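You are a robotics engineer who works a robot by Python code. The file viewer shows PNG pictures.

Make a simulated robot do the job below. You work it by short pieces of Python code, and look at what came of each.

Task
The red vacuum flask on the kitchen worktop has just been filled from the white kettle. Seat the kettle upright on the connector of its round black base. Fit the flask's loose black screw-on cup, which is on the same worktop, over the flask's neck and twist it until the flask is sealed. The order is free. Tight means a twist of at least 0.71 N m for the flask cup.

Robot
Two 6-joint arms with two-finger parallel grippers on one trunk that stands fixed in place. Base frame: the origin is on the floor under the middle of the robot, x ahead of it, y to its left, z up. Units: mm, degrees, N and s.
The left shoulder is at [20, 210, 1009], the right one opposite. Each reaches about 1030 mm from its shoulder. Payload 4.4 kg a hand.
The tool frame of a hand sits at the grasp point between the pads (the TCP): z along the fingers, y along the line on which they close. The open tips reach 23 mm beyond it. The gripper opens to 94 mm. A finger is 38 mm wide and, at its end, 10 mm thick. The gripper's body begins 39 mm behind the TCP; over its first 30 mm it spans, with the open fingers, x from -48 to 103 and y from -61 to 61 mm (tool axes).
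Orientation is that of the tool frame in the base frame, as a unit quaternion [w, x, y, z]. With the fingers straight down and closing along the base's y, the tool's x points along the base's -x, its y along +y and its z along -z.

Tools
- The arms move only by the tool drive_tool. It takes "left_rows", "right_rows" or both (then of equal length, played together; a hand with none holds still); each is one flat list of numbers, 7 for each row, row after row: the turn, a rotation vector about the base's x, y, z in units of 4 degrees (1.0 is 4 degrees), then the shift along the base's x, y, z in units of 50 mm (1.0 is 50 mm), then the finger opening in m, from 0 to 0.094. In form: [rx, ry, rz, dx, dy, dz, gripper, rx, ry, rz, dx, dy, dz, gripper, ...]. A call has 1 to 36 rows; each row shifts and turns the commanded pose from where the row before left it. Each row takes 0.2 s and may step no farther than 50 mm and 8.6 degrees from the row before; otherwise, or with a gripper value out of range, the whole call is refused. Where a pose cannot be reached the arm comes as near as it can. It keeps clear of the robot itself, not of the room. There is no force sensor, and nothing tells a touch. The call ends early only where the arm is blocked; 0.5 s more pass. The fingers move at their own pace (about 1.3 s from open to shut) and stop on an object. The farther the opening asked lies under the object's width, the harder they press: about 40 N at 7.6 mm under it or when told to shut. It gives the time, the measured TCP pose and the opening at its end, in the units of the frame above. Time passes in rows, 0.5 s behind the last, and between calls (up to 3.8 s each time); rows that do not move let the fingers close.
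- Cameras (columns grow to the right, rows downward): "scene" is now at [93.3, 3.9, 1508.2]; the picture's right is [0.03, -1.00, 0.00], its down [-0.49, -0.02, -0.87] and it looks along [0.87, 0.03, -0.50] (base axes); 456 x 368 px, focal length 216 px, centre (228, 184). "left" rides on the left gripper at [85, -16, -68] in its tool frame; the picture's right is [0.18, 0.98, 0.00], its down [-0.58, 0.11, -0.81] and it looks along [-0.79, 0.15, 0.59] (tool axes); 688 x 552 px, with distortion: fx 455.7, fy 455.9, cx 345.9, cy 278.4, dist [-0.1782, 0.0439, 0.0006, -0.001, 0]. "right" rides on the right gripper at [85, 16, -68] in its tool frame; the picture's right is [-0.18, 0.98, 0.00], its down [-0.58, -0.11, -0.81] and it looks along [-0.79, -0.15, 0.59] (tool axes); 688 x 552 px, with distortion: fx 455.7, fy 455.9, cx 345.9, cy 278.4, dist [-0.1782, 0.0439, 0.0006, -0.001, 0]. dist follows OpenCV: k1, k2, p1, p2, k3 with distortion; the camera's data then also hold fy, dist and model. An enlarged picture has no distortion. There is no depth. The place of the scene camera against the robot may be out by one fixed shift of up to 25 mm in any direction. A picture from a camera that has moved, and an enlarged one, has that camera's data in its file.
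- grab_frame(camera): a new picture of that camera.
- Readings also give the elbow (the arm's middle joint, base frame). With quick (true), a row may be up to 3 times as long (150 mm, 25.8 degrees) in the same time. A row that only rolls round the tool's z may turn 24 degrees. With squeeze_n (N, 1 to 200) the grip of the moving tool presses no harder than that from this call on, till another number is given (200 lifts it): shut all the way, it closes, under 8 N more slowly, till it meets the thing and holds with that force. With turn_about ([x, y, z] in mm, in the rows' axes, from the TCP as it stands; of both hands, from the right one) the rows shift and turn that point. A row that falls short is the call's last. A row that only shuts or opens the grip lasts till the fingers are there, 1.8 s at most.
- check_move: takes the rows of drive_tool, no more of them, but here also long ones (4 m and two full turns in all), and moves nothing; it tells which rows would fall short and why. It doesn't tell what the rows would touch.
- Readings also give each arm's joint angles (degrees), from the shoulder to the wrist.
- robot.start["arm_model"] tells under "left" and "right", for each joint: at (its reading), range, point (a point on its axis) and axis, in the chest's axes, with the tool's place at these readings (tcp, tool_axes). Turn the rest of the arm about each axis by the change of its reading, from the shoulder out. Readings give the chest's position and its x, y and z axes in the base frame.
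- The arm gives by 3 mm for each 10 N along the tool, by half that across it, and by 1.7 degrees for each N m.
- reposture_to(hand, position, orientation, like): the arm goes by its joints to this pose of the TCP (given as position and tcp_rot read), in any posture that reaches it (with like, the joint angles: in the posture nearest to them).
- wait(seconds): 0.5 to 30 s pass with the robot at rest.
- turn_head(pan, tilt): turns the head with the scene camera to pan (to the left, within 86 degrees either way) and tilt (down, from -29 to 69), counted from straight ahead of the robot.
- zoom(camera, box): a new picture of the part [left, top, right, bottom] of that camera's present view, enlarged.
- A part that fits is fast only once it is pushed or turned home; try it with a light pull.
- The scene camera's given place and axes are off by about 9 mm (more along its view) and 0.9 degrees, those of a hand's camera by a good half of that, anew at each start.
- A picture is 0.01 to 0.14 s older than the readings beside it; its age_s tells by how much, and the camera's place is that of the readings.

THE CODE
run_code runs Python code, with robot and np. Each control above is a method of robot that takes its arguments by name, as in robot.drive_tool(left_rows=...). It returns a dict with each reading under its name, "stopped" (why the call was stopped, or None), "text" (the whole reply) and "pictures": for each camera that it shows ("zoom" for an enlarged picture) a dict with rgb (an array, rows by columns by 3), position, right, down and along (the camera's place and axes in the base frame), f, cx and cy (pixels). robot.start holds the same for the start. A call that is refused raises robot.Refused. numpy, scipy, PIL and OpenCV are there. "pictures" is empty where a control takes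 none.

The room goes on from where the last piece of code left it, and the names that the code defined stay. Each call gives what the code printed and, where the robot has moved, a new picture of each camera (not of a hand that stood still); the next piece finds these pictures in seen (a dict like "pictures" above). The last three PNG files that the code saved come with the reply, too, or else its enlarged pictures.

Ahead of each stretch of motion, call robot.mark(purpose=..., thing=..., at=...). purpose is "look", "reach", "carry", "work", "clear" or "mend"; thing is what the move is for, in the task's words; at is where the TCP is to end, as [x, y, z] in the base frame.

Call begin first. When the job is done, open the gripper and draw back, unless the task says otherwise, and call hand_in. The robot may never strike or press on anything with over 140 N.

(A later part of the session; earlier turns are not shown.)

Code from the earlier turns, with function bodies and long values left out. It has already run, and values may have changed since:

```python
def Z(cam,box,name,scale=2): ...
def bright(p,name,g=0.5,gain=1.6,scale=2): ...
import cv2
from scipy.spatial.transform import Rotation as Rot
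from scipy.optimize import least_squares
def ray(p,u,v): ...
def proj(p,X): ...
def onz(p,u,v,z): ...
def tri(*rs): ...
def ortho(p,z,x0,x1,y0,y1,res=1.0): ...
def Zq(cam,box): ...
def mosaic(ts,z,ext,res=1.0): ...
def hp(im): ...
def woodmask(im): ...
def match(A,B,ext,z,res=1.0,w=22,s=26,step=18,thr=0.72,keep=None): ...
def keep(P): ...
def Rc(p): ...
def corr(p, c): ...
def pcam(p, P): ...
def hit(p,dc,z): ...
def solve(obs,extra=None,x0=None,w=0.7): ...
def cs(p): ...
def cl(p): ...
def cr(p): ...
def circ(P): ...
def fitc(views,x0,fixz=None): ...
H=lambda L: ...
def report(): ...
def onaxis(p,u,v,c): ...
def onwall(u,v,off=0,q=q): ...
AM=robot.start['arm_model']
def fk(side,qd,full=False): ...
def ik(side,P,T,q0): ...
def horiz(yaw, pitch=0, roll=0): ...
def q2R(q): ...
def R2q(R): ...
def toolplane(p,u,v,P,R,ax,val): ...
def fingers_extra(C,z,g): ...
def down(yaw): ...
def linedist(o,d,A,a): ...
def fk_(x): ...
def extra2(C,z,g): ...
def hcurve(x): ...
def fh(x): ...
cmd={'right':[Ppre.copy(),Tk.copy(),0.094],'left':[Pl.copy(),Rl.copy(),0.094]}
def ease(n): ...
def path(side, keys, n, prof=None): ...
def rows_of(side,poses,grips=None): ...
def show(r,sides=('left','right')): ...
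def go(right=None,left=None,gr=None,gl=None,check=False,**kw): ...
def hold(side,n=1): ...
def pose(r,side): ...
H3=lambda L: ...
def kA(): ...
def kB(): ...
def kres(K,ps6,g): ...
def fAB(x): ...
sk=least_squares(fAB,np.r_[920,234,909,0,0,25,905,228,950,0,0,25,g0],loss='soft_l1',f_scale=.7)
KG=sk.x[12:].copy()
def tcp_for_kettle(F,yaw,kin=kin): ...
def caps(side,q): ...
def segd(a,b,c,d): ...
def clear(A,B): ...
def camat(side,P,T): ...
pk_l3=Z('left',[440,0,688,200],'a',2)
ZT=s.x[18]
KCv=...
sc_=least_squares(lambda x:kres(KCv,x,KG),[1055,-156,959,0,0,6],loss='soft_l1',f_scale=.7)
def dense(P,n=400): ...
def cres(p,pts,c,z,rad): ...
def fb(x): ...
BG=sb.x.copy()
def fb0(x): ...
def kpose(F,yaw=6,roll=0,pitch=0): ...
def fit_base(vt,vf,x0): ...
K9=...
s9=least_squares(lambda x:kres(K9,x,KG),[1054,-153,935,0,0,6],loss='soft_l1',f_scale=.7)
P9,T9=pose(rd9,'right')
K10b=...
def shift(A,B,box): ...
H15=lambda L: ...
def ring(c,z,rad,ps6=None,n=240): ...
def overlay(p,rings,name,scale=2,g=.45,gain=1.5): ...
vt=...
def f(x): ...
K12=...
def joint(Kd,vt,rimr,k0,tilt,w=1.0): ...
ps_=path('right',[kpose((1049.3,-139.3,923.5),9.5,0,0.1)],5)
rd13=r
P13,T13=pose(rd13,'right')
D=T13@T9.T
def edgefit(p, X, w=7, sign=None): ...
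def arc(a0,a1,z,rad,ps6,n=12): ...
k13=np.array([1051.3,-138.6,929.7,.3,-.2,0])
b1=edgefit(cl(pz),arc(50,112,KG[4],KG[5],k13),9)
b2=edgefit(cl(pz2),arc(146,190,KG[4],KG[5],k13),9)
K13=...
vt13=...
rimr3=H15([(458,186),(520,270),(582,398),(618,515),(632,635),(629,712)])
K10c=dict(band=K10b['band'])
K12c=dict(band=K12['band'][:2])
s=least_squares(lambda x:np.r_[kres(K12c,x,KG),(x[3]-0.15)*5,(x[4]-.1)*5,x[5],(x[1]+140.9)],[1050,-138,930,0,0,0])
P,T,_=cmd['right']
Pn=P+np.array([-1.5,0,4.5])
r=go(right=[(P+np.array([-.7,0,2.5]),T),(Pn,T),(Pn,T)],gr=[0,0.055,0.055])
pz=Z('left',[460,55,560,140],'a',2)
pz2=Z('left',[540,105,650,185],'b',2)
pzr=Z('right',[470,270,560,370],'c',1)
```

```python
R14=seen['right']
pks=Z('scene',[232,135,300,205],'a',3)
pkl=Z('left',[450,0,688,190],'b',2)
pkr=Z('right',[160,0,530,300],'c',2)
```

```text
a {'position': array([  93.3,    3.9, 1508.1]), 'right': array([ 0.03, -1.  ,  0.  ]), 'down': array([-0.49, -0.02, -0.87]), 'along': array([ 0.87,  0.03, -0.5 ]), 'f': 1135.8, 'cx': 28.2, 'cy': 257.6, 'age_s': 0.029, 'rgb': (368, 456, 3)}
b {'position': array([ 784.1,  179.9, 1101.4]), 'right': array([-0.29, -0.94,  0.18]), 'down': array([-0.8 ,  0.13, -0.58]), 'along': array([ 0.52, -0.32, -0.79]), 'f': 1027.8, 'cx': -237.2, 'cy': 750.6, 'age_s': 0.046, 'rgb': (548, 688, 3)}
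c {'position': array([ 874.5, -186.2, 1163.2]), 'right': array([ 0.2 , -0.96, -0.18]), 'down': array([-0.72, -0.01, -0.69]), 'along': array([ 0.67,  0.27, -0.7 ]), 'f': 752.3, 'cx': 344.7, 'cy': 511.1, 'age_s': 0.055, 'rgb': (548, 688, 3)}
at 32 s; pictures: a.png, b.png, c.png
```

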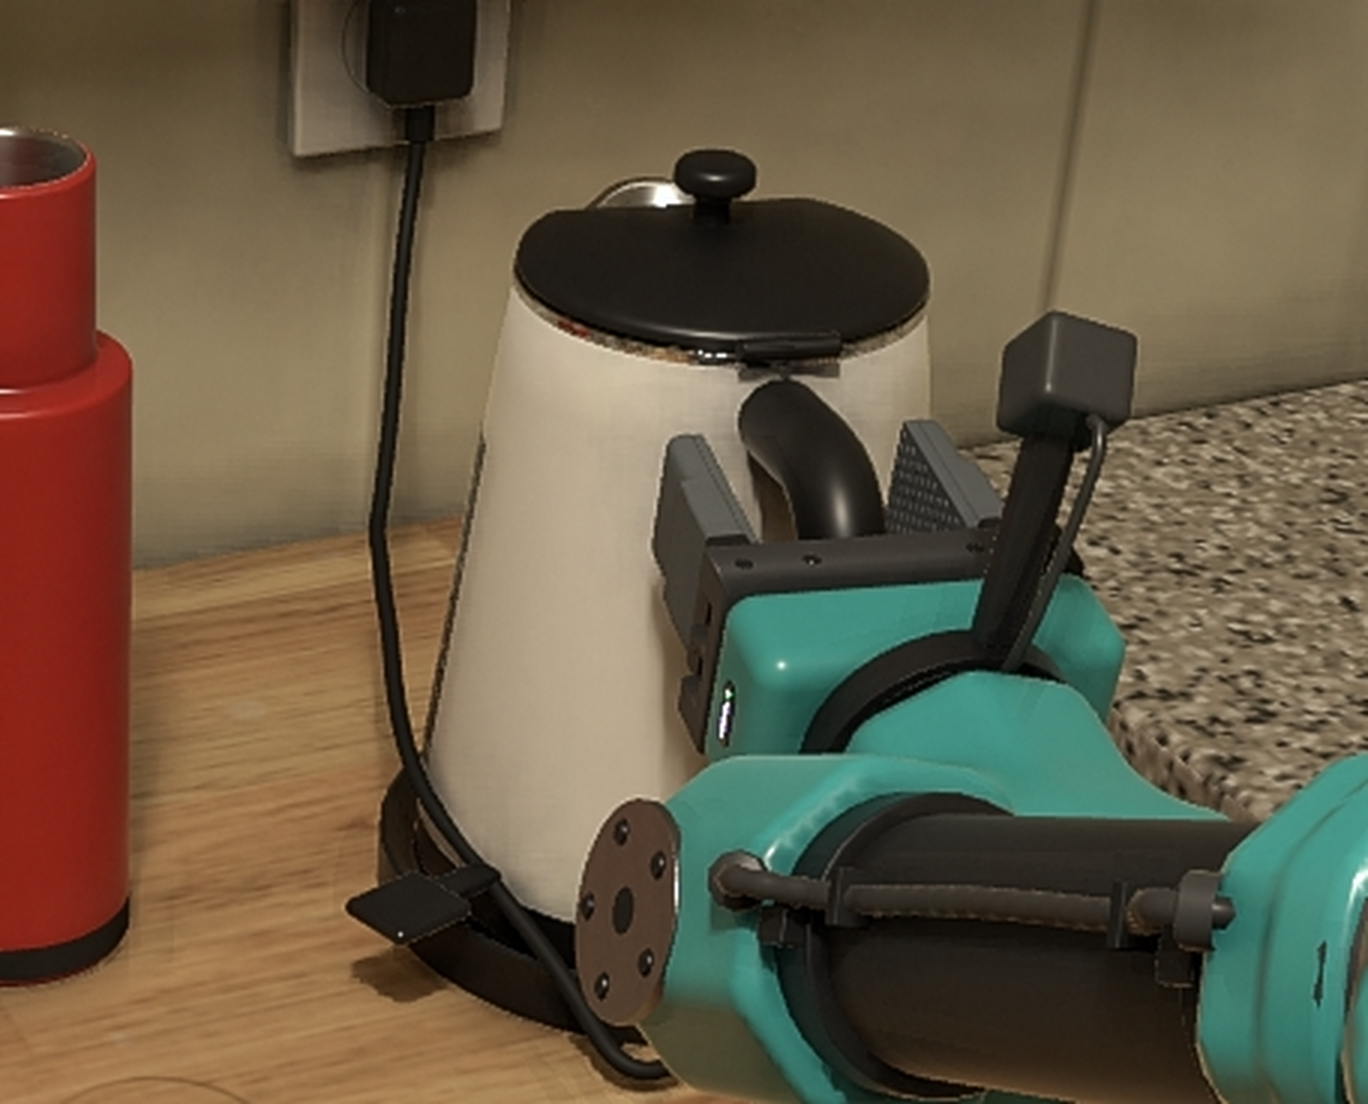

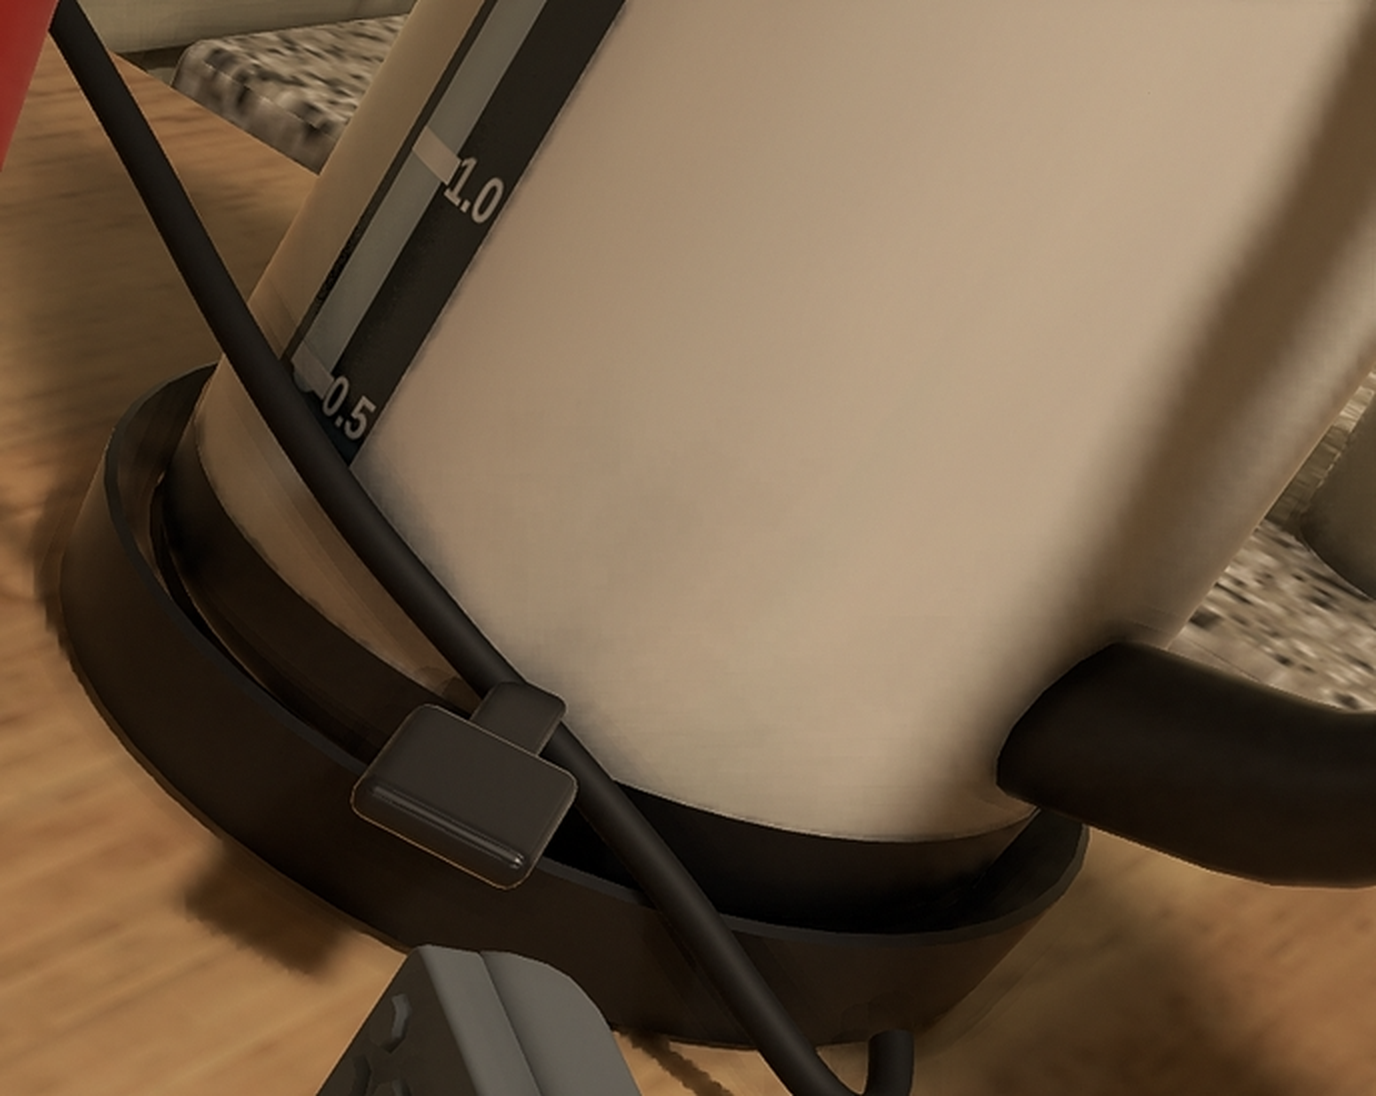

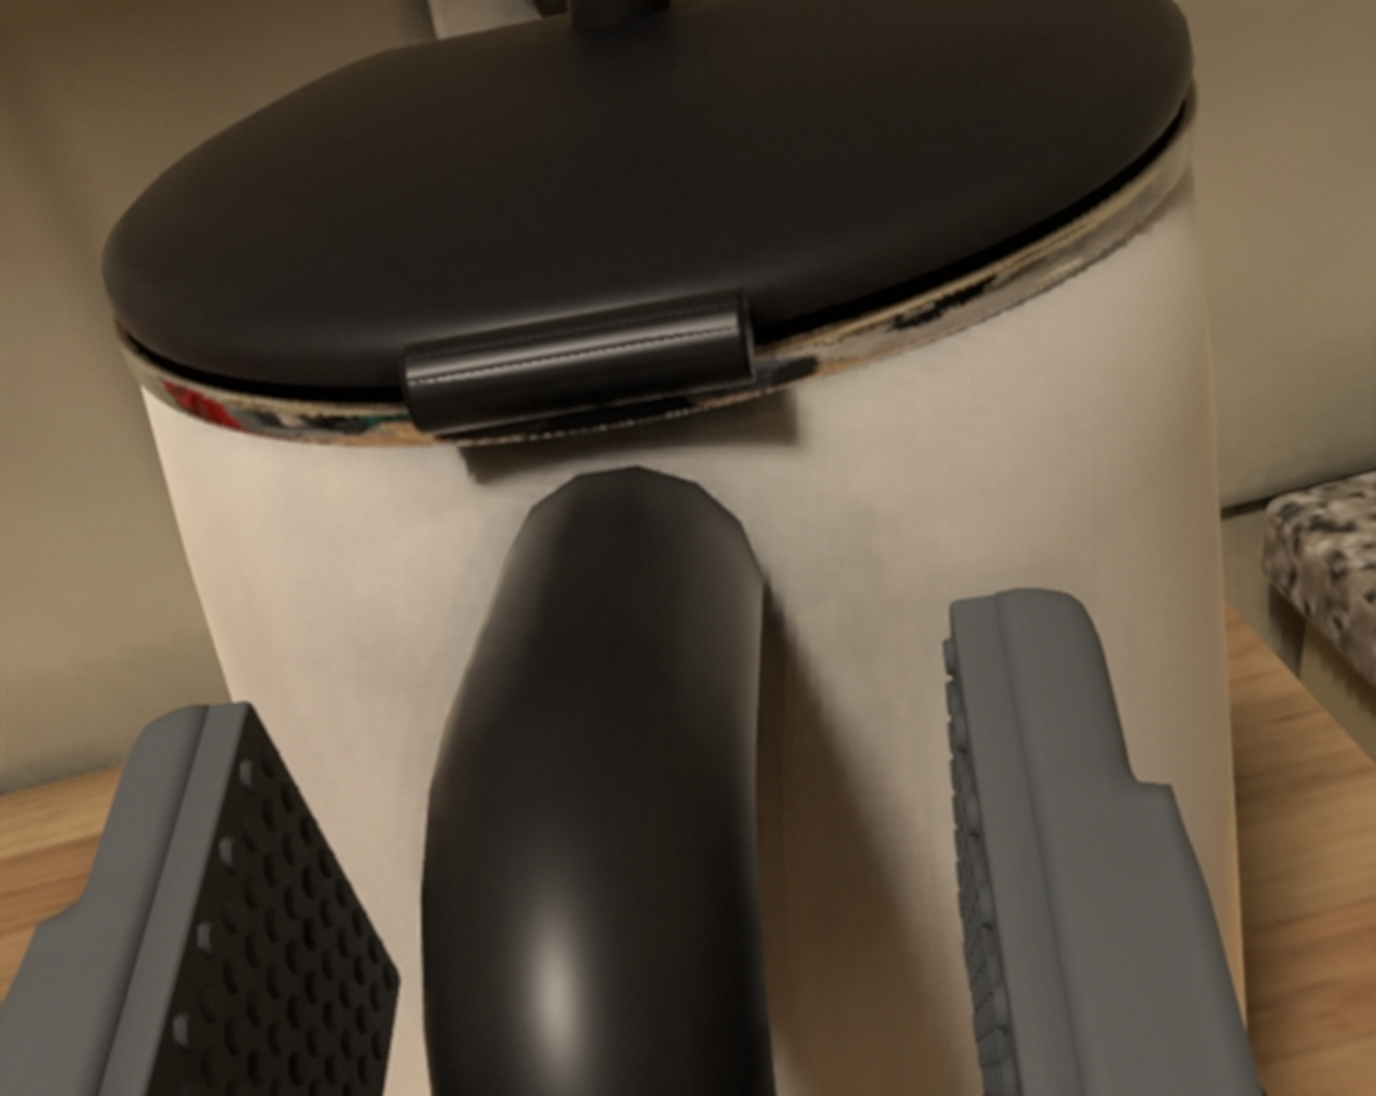

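```python
K14=dict(body=[(cr(pkr),H([(143,395),(185,545),(228,690),(1200,250),(1218,480),(1233,780),(1245,1000)])),
               (cl(pkl),H([(412,8),(330,155),(255,292),(1175,642),(1260,522),(1368,365)])),
               (cs(pks),H3([(511,300),(490,400),(426,750),(928,325),(930,410)]))],
  band=[(cl(pz),H([(400,60),(415,160),(490,305),(600,425),(720,535),(860,638),(975,702)])),(cl(pz2),H([(385,416),(520,462),(670,503),(820,533),(980,548),(1130,537),(1270,497)])),(cs(pks),H3([(520,905),(570,921)]))],
  top=[(cr(pkr),H([(150,392),(230,430),(340,445),(850,372),(960,333),(1070,282),(1150,228)])),(cs(pks),H3([(515,295),(570,335),(660,362),(860,357),(915,328)]))],
  pts=dict(knob=[(cs(pks),H3([(715,173)])[0])],hl=[(cs(pks),H3([(739,352)])[0]),(cr(pkr),H([(406,388)])[0])],hr=[(cs(pks),H3([(839,345)])[0]),(cr(pkr),H([(749,335)])[0])],
     l1=[(cs(pks),H3([(345,908)])[0])],l2=[(cs(pks),H3([(400,945)])[0])]))
s14=least_squares(lambda x:kres(K14,x,KG),[1050,-140,928,0,0,9],loss='soft_l1',f_scale=.7); print('kettle',s14.x,np.abs(s14.fun).mean(),np.round(s14.fun,1))
# refit model and all poses together with the present calibration
KA,KB=kA(),kB()
def recal(K):  # pictures inside K were corrected when K was made; keep them
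    return K
Ks=[KA,KB,KCv,K9,K14]
def fall(x):
    g=x[30:]; return np.concatenate([kres(K,x[6*i:6*i+6],g) for i,K in enumerate(Ks)]+[[(g[12]+g[15])*3,(g[13]-g[16])*3,(g[11]-g[14])*3]])
sa=least_squares(fall,np.r_[sk.x[:12],sc_.x,s9.x,s14.x,KG],loss='soft_l1',f_scale=.7)
print(sa.x[:30].reshape(5,6),sa.x[30:],abs(sa.fun).mean(),'ZT',ZT)
```

```text
kettle [1051.56 -140.48  928.47   -0.38   -0.25    9.48] 0.6209586475992382 [-1.4 -1.  -0.7 -0.8 -0.5 -0.7 -0.2 -0.   0.1  0.1  1.4  0.7 -0.3 -0.4 -0.   0.5 -1.3 -0.9 -1.  -1.  -0.9 -1.1 -1.  -1.  -1.4 -0.8 -0.8 -0.8 -0.6 -0.4 -0.4
  0.3  0.9  0.2 -0.4  0.2  0.4  1.   1.2  1.5  1.6  1.2  0.3  0.4  0.2 -0.8  0.4  0.2  1.   0.1 -0.1  0.4 -0.4  0.2 -0.7  0.2 -0.5  0.7 -0.2  0.5 -0.3  0.6
  1.4  0.7  0.   0.3  0. ]
[[ 912.6   234.06  912.04    1.24    1.23   24.95]
 [ 881.55  215.29  948.38   -2.11    9.41   25.12]
 [1053.28 -155.19  959.38    0.26   -0.      5.72]
 [1053.17 -152.51  935.2    -0.05    0.08    6.42]
 [1050.32 -140.02  928.29   -0.21    0.3     9.56]] [ 80.34 -18.15  -4.39  77.34  15.08  78.57 188.57  59.25   9.7    1.35 220.33 -61.5   14.21 195.01 -61.53 -14.22 194.99 -50.49 114.53  18.81 -70.38 102.49
  16.62] 0.40476609451053386 ZT 910.7549803717794
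at 32 s; pictures: none, as the robot has not moved
```

```python
q=cl(pk_l3)
top6=H([(340,331),(270,357),(222,405),(217,450),(240,520),(340,640),(460,722),(600,790),(760,851),(880,876),(1040,872),(1110,843),(1143,780),(1132,715)])
U=lambda L:[(90+u/4-.4,150+v/4-.4) for u,v in L]; V=lambda L:[(400+u/4-.4,320+(v-600)/4-.4) for u,v in L]
rim=U([(355,60),(260,73),(165,115),(105,170),(76,245),(82,335),(110,425),(160,505),(235,595)])+V([(637,703),(670,765),(688,850),(682,935),(620,1012),(520,1055),(420,1077)])
wt=U([(425,168),(330,178),(255,208),(195,258),(165,310),(157,365),(165,430)])+V([(480,717),(510,780),(522,850),(512,925),(480,975),(430,1015)])
wb=U([(435,191),(335,202),(265,226),(210,262)])+V([(443,717),(478,775),(497,850),(497,920)])
def f(x): return np.r_[cres(q,rim,x[:2],BG[3],x[2]),cres(q,wt,x[:2],x[3],x[4]),cres(q,wb,x[:2],x[5],x[4])]
s=least_squares(f,[1054,-156,90.7,926,79.6,924]); print(s.x,np.round(s.fun,1))
# band of the kettle when it hung over the dish, same picture
Kb=dict(band=KCv['band'],foot=[KCv['foot'][0]])
def f(x):
    g=sa.x[30:].copy(); g[3],g[4],g[5]=x[3:6]
    return np.r_[kres(Kb,np.r_[x[:3],0,0,0],g),(x[2]-959.4)]
s=least_squares(f,[1054,-155,959,77,15,78.6]); print(s.x,np.round(s.fun,1))
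```

```text
[1052.71 -154.43   89.95  927.4    79.03  924.71] [-0.2  0.1 -0.1 -0.  -0.1  0.   0.6  0.7  0.8  0.3  0.4  0.1  0.2 -0.3 -0.9 -0.8 -0.3  0.1 -0.  -0.2 -0.   0.1  0.4  0.3  0.3  0.   0.  -0.   0.1 -0.1 -0.
 -0.2 -0.5  0.2  0.4  0.1 -0. ]
[1051.87 -154.78  959.41   76.57   15.69   78.16] [ 0.3 -0.3 -0.3 -0.3  0.4  0.4  0.2 -0.1 -0.2  0.2 -0.4 -0.3 -0.3  0.   0.3  0.5  0.3 -0.3  0. ]
at 32 s; pictures: none, as the robot has not moved
```

```python
P,T,_=cmd['right']; d=np.array([np.cos(np.radians(9.5)),np.sin(np.radians(9.5)),0])
Pb=P-115*d+np.array([0,0,-15])
robot.mark(purpose='clear',thing='white kettle',at=[float(a) for a in Pb])
ps_=path('right',[(P-60*d+[0,0,-4],horiz(9.5,-6)),(Pb,horiz(9.5,0))],7)
r=go(right=ps_,gr=[.06,.07,.08,.094,.094,.094,.094]); rd15=r
pkr=Z('right',[215,130,505,330],'a',2); bright(pkr,'a',.5,1.4,2)
pks=Z('scene',[238,140,298,210],'b',3); bright(pks,'b',.6,1.2,3)
```

```text
t 33.9 stopped None
right [ 835.4 -174.5 1074.4] dP [-1.13  0.15 -0.04] dR [ 0.28 -0.38  0.16] open 93.6 [-8.8, 44.6, 0.0, 93.2, -0.6, -44.9, 160.8]
a {'position': array([ 770. , -203.5, 1159.6]), 'right': array([ 0.16, -0.97, -0.19]), 'down': array([-0.81, -0.03, -0.59]), 'along': array([ 0.56,  0.25, -0.79]), 'f': 1038.9, 'cx': 308.7, 'cy': 390.3, 'age_s': 0.022, 'rgb': (548, 688, 3)}
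b {'position': array([  93.3,    3.9, 1508.2]), 'right': array([ 0.03, -1.  ,  0.  ]), 'down': array([-0.49, -0.02, -0.87]), 'along': array([ 0.87,  0.03, -0.5 ]), 'f': 1135.8, 'cx': 17.7, 'cy': 231.3, 'age_s': 0.03, 'rgb': (368, 456, 3)}
at 34 s; pictures: scene, right, a.png, b.png
```

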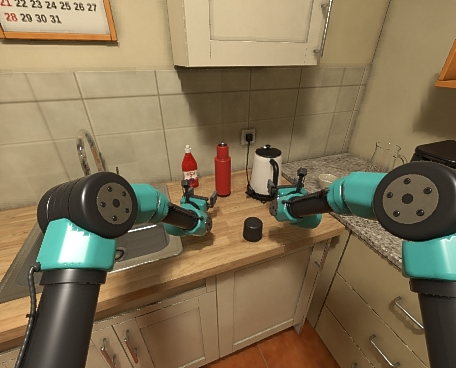

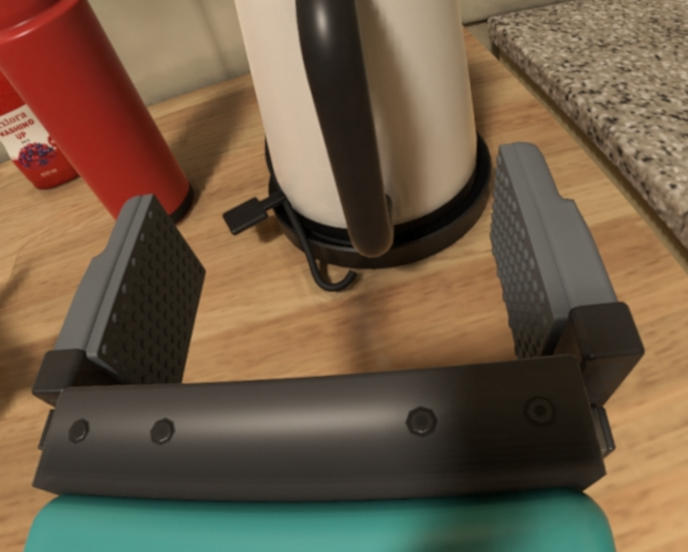

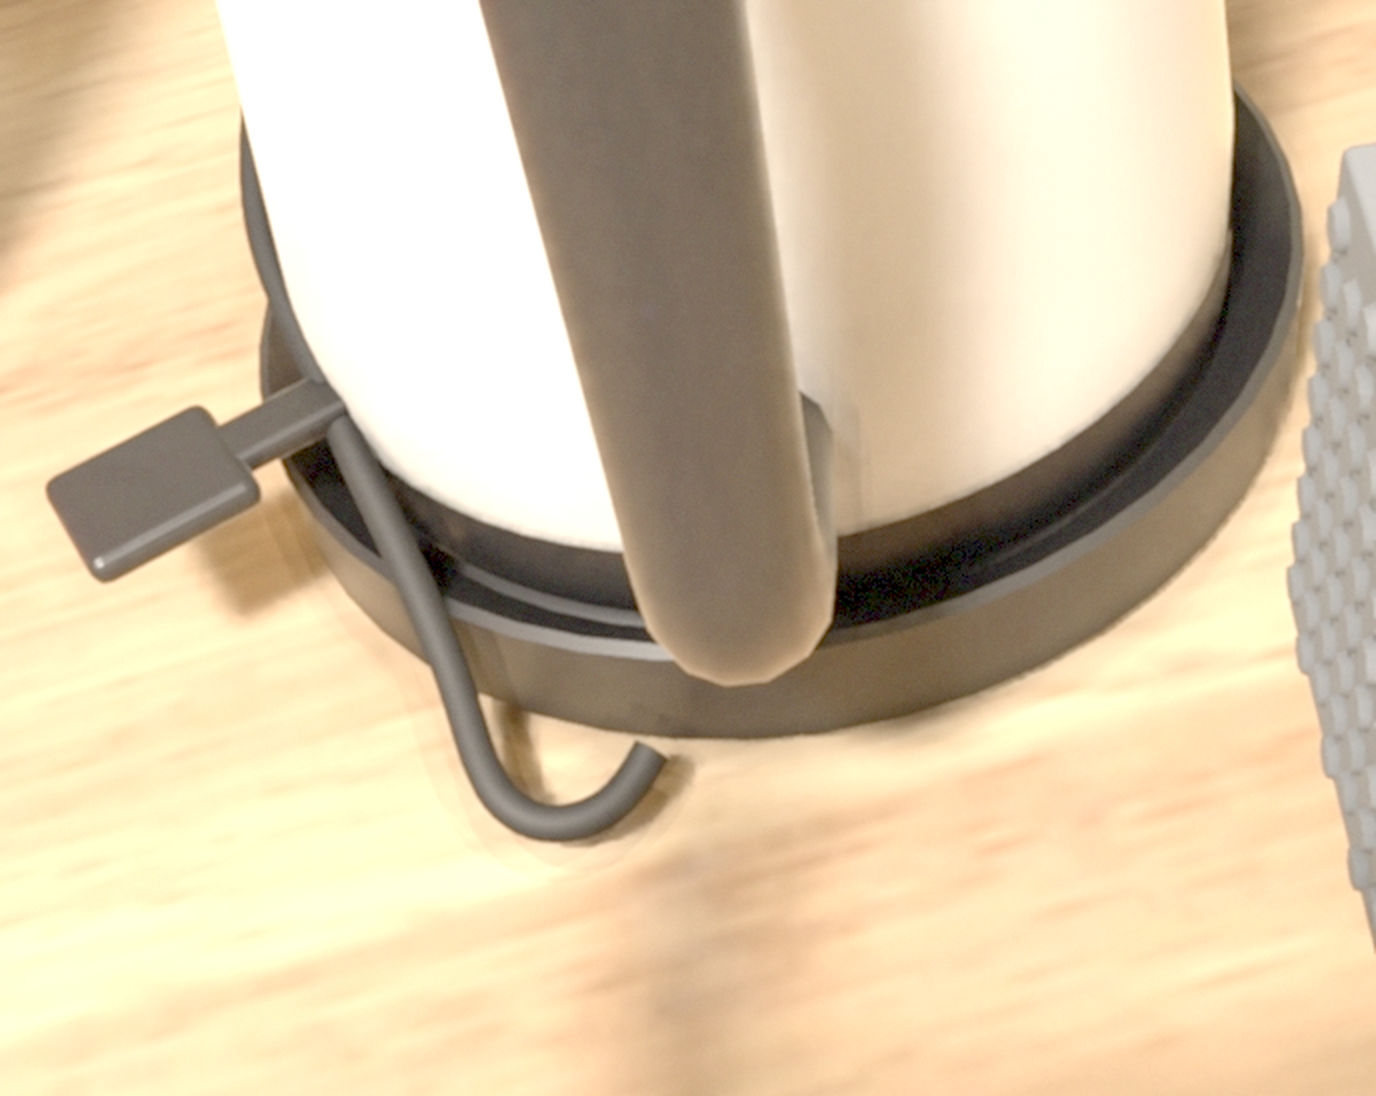

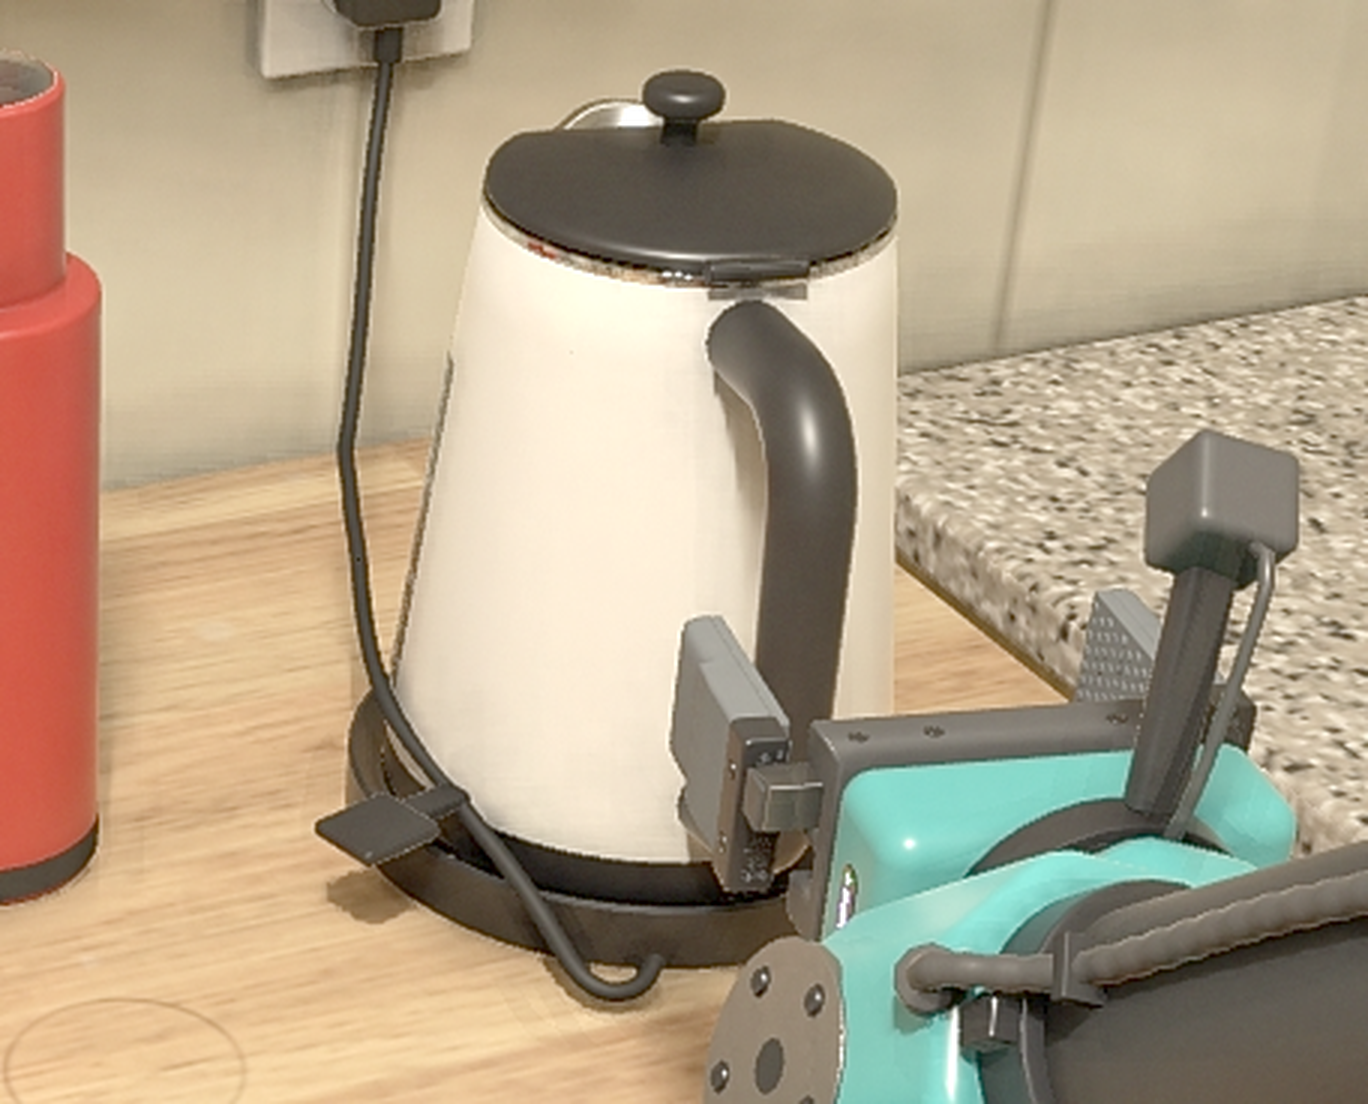

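```python
KG2=sa.x[30:].copy()
q=cr(pkr); qs=cs(pks)
rim_r=H([(1240,88),(1280,145),(1302,220),(1297,300),(1268,385),(1210,460),(1130,528),(1030,582),(930,622),(840,646),(660,660),(580,654),(500,634),(350,550),(305,500),(262,370)])
band_r=H([(400,479),(450,509),(520,535),(610,550),(850,535),(950,503),(1050,452),(1130,392),(1190,320),(1225,250)])
body_r=H([(218,10),(238,95),(1225,10),(1233,130)])
rim_s=H3([(350,725),(346,780),(440,860),(490,884),(600,906),(700,911),(780,904)])
band_s=H3([(510,835),(570,852),(630,861),(680,864)])
Kf=dict(body=K14['body'][:2]+[(q,body_r),(qs,H3([(480,220),(460,320),(897,250),(895,450),(893,690)]))],band=K14['band'][:2]+[(q,band_r),(qs,band_s)],top=K14['top'],pts=K14['pts'])
def f(x):
    r=list(kres(Kf,x[:6],KG2))
    for p,pts in vt+[(q,rim_r),(qs,rim_s)]: r+=cres(p,pts,x[6:8],x[9],x[8])
    return r
s=least_squares(f,np.r_[s14.x,1050.6,-140.2,90.3,933],loss='soft_l1',f_scale=.7); print(s.x,abs(s.fun).mean())
# this one view alone: band top against rim top, level kettle assumed, then tilt free
for free in (0,1):
    def f(x):
        g=KG2.copy(); g[5]=x[8]
        return np.r_[kres(dict(band=[(q,band_r)]),np.r_[x[:3],x[3]*free,x[4]*free,0],g),cres(q,rim_r,x[5:7],933.07,x[7]),(x[8]/x[7]-78.3/90.1)*300,x[3:5]*.02]
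    s=least_squares(f,[1050,-140,928,0,0,1050,-140,90,78.3]); print(free,s.x,abs(s.fun).mean())
pzz=Z('right',[285,205,375,270],'a',2); bright(pzz,'a',.45,1.7,2)
pzz2=Z('right',[385,150,500,265],'b',2); bright(pzz2,'b',.45,1.7,2)
```

```text
[1049.47 -140.54  927.62   -0.29    0.72    9.25 1050.73 -140.66   90.92  932.56] 0.6136867502996499
0 [1043.62 -142.24  932.22    0.      0.   1047.33 -142.35   88.98   77.33] 0.16359334885921228
1 [1043.46 -142.54  933.67   -0.1    -0.85 1047.33 -142.35   88.98   77.33] 0.15654473372529698
a {'position': array([ 770. , -203.5, 1159.6]), 'right': array([ 0.16, -0.97, -0.19]), 'down': array([-0.81, -0.03, -0.59]), 'along': array([ 0.56,  0.25, -0.79]), 'f': 3456.8, 'cx': 465.7, 'cy': 586.1, 'age_s': 0.022, 'rgb': (548, 688, 3)}
b {'position': array([ 770. , -203.5, 1159.6]), 'right': array([ 0.16, -0.97, -0.19]), 'down': array([-0.81, -0.03, -0.59]), 'along': array([ 0.56,  0.25, -0.79]), 'f': 2084.0, 'cx': -111.6, 'cy': 609.1, 'age_s': 0.022, 'rgb': (548, 688, 3)}
at 34 s; pictures: a.png, b.png
```

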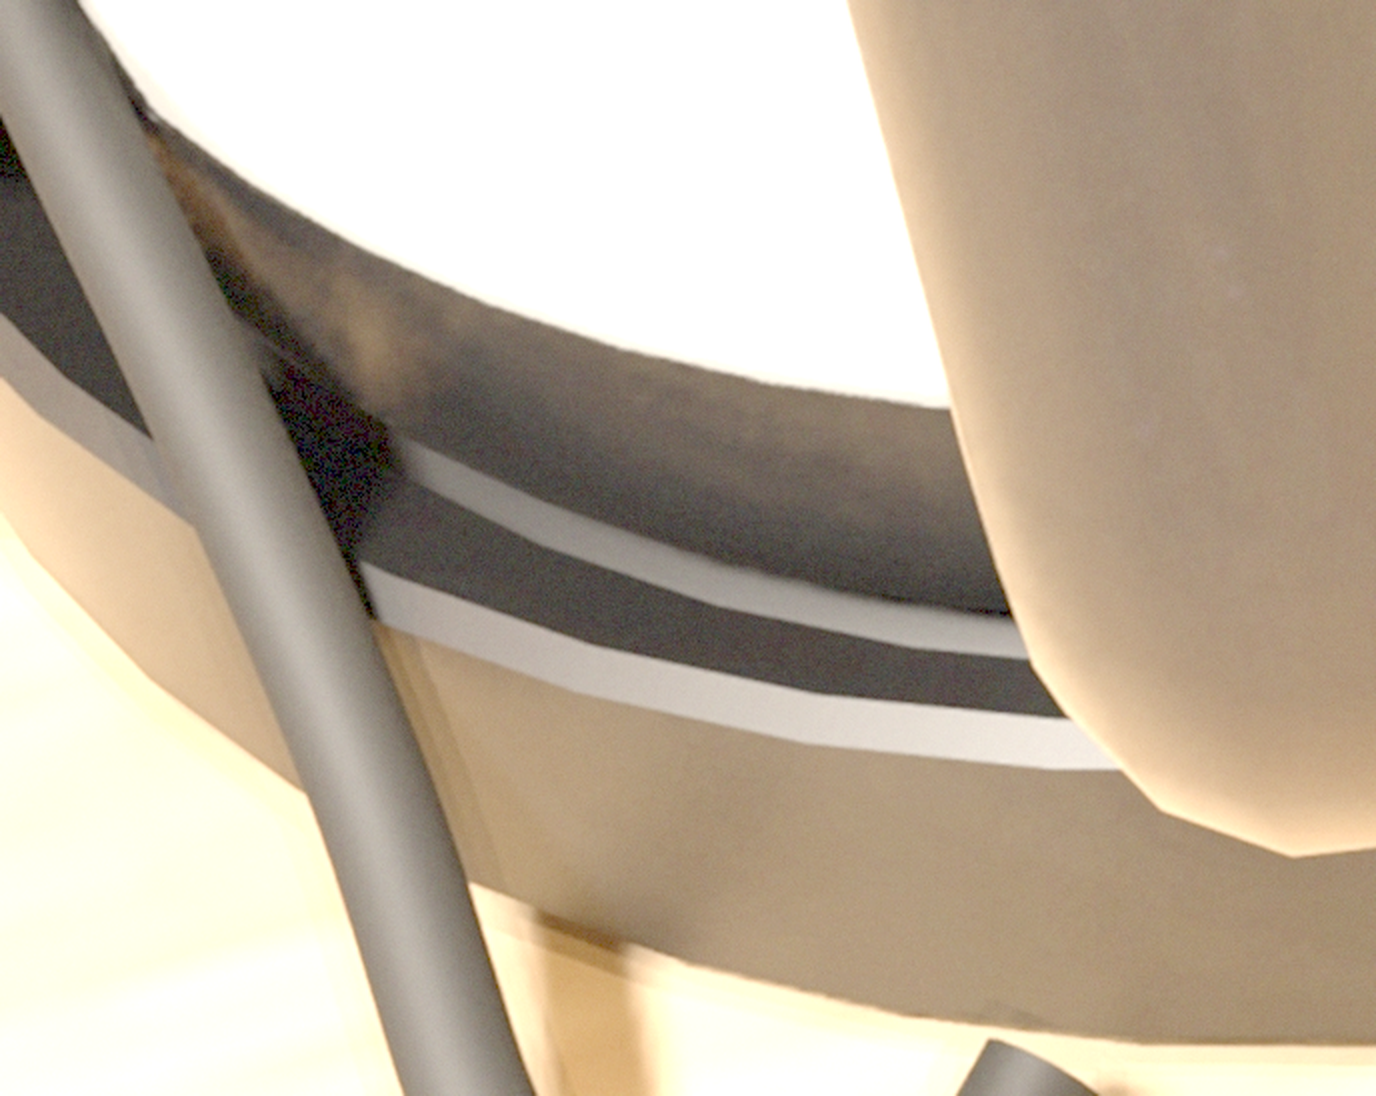

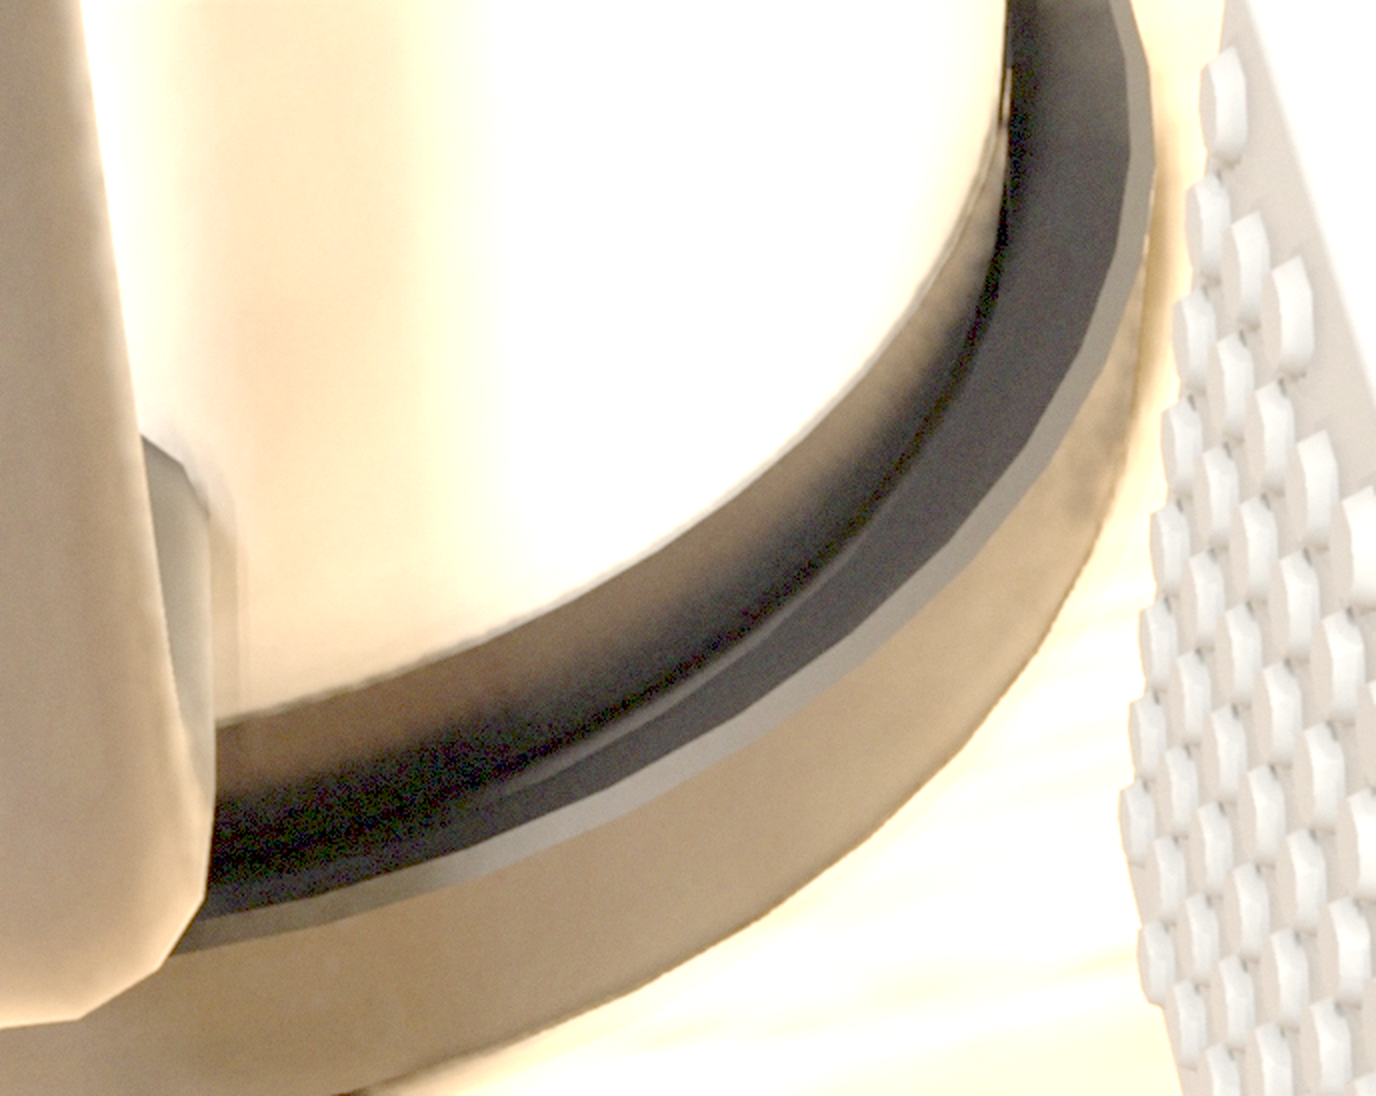

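```python
CUP=np.array([737.,-57.7])
Pc1=np.r_[CUP,1030.]; Tc1=down(180)
qc,e=ik('right',Pc1,Tc1,AM['right']['at']); print(qc,e)
q0=np.array(rd15['right_joint angles']); qL=np.array(rd15['left_joint angles'])
for t in np.linspace(0,1,9):
    qq=q0+(qc-q0)*t; P,T=fk('right',qq); print(P.round(),T[:,2],clear(caps('left',qL),caps('right',qq)),'lowest',min(round(min(a[2],b[2])-rr) for a,b,rr,_ in caps('right',qq)[2:]))
```

```text
[-21.47  51.15   0.    68.59 -19.98  69.09  30.12] 7.15366476153127e-13
[ 836. -174. 1074.] [0.99 0.17 0.01] (159, 'wrist', 'wrist') lowest 1015
[ 843. -138. 1057.] [ 0.95  0.28 -0.17] (142, 'f1', 'f2') lowest 1020
[ 842. -107. 1040.] [ 0.87  0.35 -0.35] (122, 'f1', 'f2') lowest 989
[ 835.  -82. 1026.] [ 0.76  0.39 -0.53] (119, 'f1', 'f2') lowest 966
[ 821.  -65. 1015.] [ 0.62  0.39 -0.68] (100, 'f1', 'cam') lowest 954
[ 803.  -55. 1009.] [ 0.47  0.34 -0.81] (77, 'wrist', 'cam') lowest 952
[ 783.  -51. 1009.] [ 0.31  0.25 -0.91] (66, 'f1', 'f1') lowest 961
[ 760.  -53. 1015.] [ 0.15  0.14 -0.98] (66, 'f1', 'f1') lowest 978
[ 737.  -58. 1030.] [ 0.  0. -1.] (79, 'wrist', 'f1') lowest 1002
at 34 s; pictures: none, as the robot has not moved
```

```python
cupcap=[(np.r_[CUP,915.],np.r_[CUP,950.],42,'cup')]
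for z,yaw in [(1070,180),(1085,180),(1070,120),(1070,90)]:
    Pc1=np.r_[CUP,z]; Tc1=down(yaw); qc,e=ik('right',Pc1,Tc1,[-21,51,0,68,-20,69,30+180-yaw])
    qs_=[q0+(qc-q0)*t for t in np.linspace(0,1,17)]
    print(z,yaw,qc.round(),min(clear(cupcap,caps('right',qq)) for qq in qs_),min(clear(caps('left',qL),caps('right',qq)) for qq in qs_),proj(camat('right',Pc1,Tc1),np.array([[*CUP,972],[*CUP,911]])).round().tolist())
```

```text
1070 180 [-22.  50.   0.  65. -19.  74.  29.] (0, 'cup', 'f2') (69, 'f1', 'f1') [[336.0, 78.0], [338.0, 17.0]]
1085 180 [-23.  50.   0.  63. -19.  76.  29.] (8, 'cup', 'f2') (73, 'f1', 'f1') [[336.0, 60.0], [339.0, 6.0]]
1070 120 [-22.  50.   0.  65. -19.  74.  89.] (-3, 'cup', 'f2') (79, 'wrist', 'cam') [[336.0, 78.0], [338.0, 17.0]]
1070 90 [-22.  50.   0.  65. -19.  74. 119.] (9, 'cup', 'f2') (89, 'f1', 'f2') [[336.0, 78.0], [338.0, 17.0]]
at 34 s; pictures: none, as the robot has not moved
```

```python
Pc1=np.r_[CUP,1115.]; Tc1=down(180); qc,e=ik('right',Pc1,Tc1,AM['right']['at'])
qs_=[q0+(qc-q0)*t for t in np.linspace(0,1,17)]
cc=min(clear(cupcap,caps('right',qq)) for qq in qs_); print(cc); assert cc[0]>20
robot.mark(purpose='reach',thing="flask's black screw-on cup",at=[737.,-57.7,957.])
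r=robot.reposture_to(hand='right',position=[float(a) for a in Pc1],orientation=R2q(Tc1),like=[float(a) for a in qc])
cmd['right']=[Pc1.copy(),Tc1.copy(),0.094]; show(r,['right']); rd16=r
R16=robot.grab_frame(camera='right')['pictures']['right']
top=np.array([[*CUP,971.6]]); print(proj(cr(R16),top))
pcz=Z('right',[250,0,430,130],'a',2)
overlay(cr(pcz),[(ring(CUP,971.6,33.6),(0,255,0)),(ring(CUP,911.5,37.6),(255,0,0))],'a',2,.7,1.1)
```

```text
(23, 'cup', 'f2')
t 38.0 stopped None
right [ 736.4  -56.9 1115.9] dP [-0.6  0.8  0.9] dR [ 0.23 -0.    0.  ] open 93.6 [-23.6, 49.5, 0.0, 59.2, -18.5, 80.1, 28.1]
[[337.04  26.63]]
a {'position': array([ 653.4,  -41.6, 1184.2]), 'right': array([0.18, 0.98, 0.  ]), 'down': array([ 0.58, -0.11,  0.81]), 'along': array([ 0.79, -0.15, -0.59]), 'f': 1608.4, 'cx': 365.7, 'cy': 1073.3, 'age_s': 0.043, 'rgb': (548, 688, 3)}
at 38 s; pictures: scene, right, a.png
```

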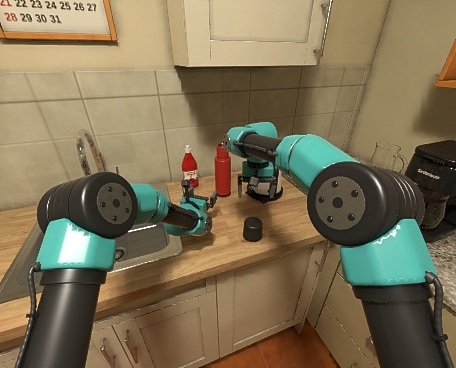

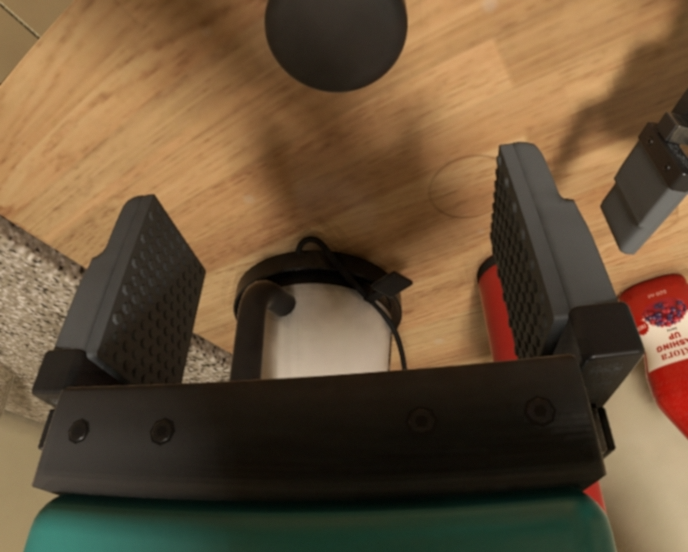

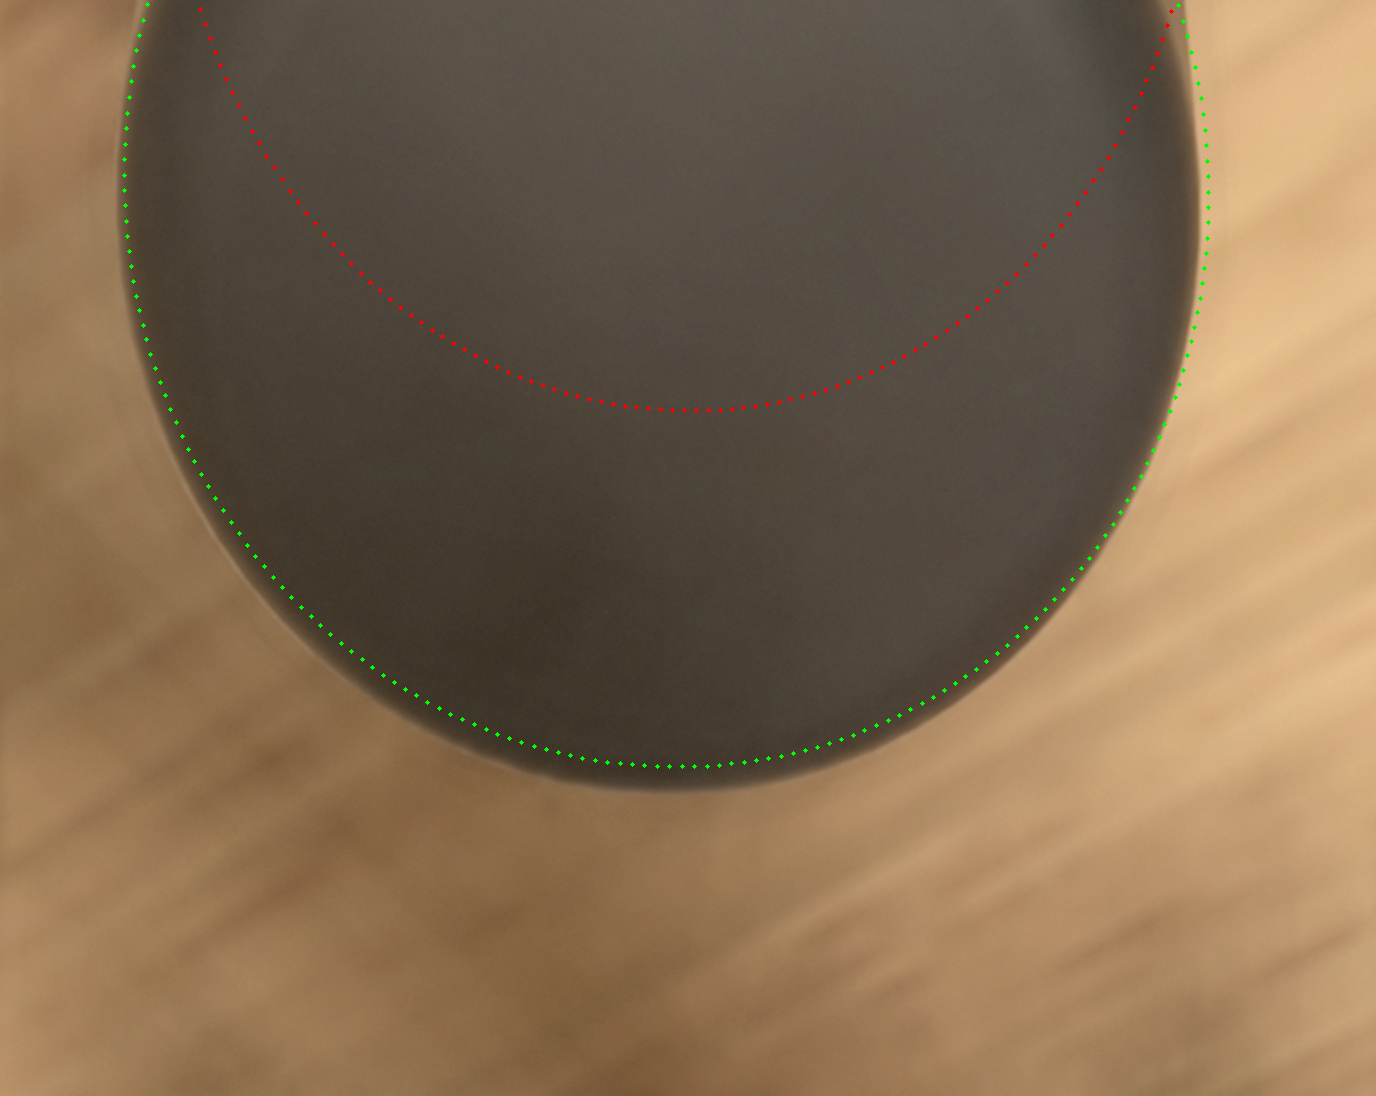

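```python
CUP=np.array([738.3,-58.1])
Pg=np.r_[CUP+[0.3,-0.3],955.]
robot.mark(purpose='reach',thing="flask's black screw-on cup",at=[float(a) for a in Pg])
r=go(right=path('right',[(Pg,Tc1)],8)); rd17=r
R17=robot.grab_frame(camera='right')['pictures']['right']
r=go(right=hold('right'),gr=0.0,squeeze_n=25); rd18=r
pfl=Z('left',[260,0,470,180],'a',2)
FC=np.array([1027.,68.])
overlay(cl(pfl),[(ring(FC,912,37.6),(0,255,0)),(ring(FC,923,37.8),(0,200,255))],'a',2,.8,1.1)
pcz=Z('right',[150,110,560,400],'b',2)
```

```text
t 39.9 stopped None
right [740.  -58.9 955.6] dP [ 1.4 -0.5  0.6] dR [ 0.23 -0.   -0.11] open 93.6 [-19.4, 54.6, 0.0, 73.1, -21.6, 61.0, 31.4]
t 41.3 stopped None
right [738.3 -58.9 955.8] dP [-0.3 -0.5  0.8] dR [ 0.23 -0.11 -0.11] open 72.4 [-19.4, 54.6, 0.0, 73.1, -21.6, 60.9, 31.4]
a {'position': array([ 784.1,  179.9, 1101.4]), 'right': array([-0.29, -0.94,  0.18]), 'down': array([-0.8 ,  0.13, -0.58]), 'along': array([ 0.52, -0.32, -0.79]), 'f': 1219.3, 'cx': 286.2, 'cy': 813.3, 'age_s': 0.049, 'rgb': (548, 688, 3)}
b {'position': array([ 654. ,  -43.8, 1022.6]), 'right': array([0.19, 0.98, 0.  ]), 'down': array([ 0.58, -0.11,  0.81]), 'along': array([ 0.79, -0.15, -0.59]), 'f': 716.4, 'cx': 326.7, 'cy': 314.8, 'age_s': 0.024, 'rgb': (548, 688, 3)}
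at 41 s; pictures: scene, right, a.png, b.png
```

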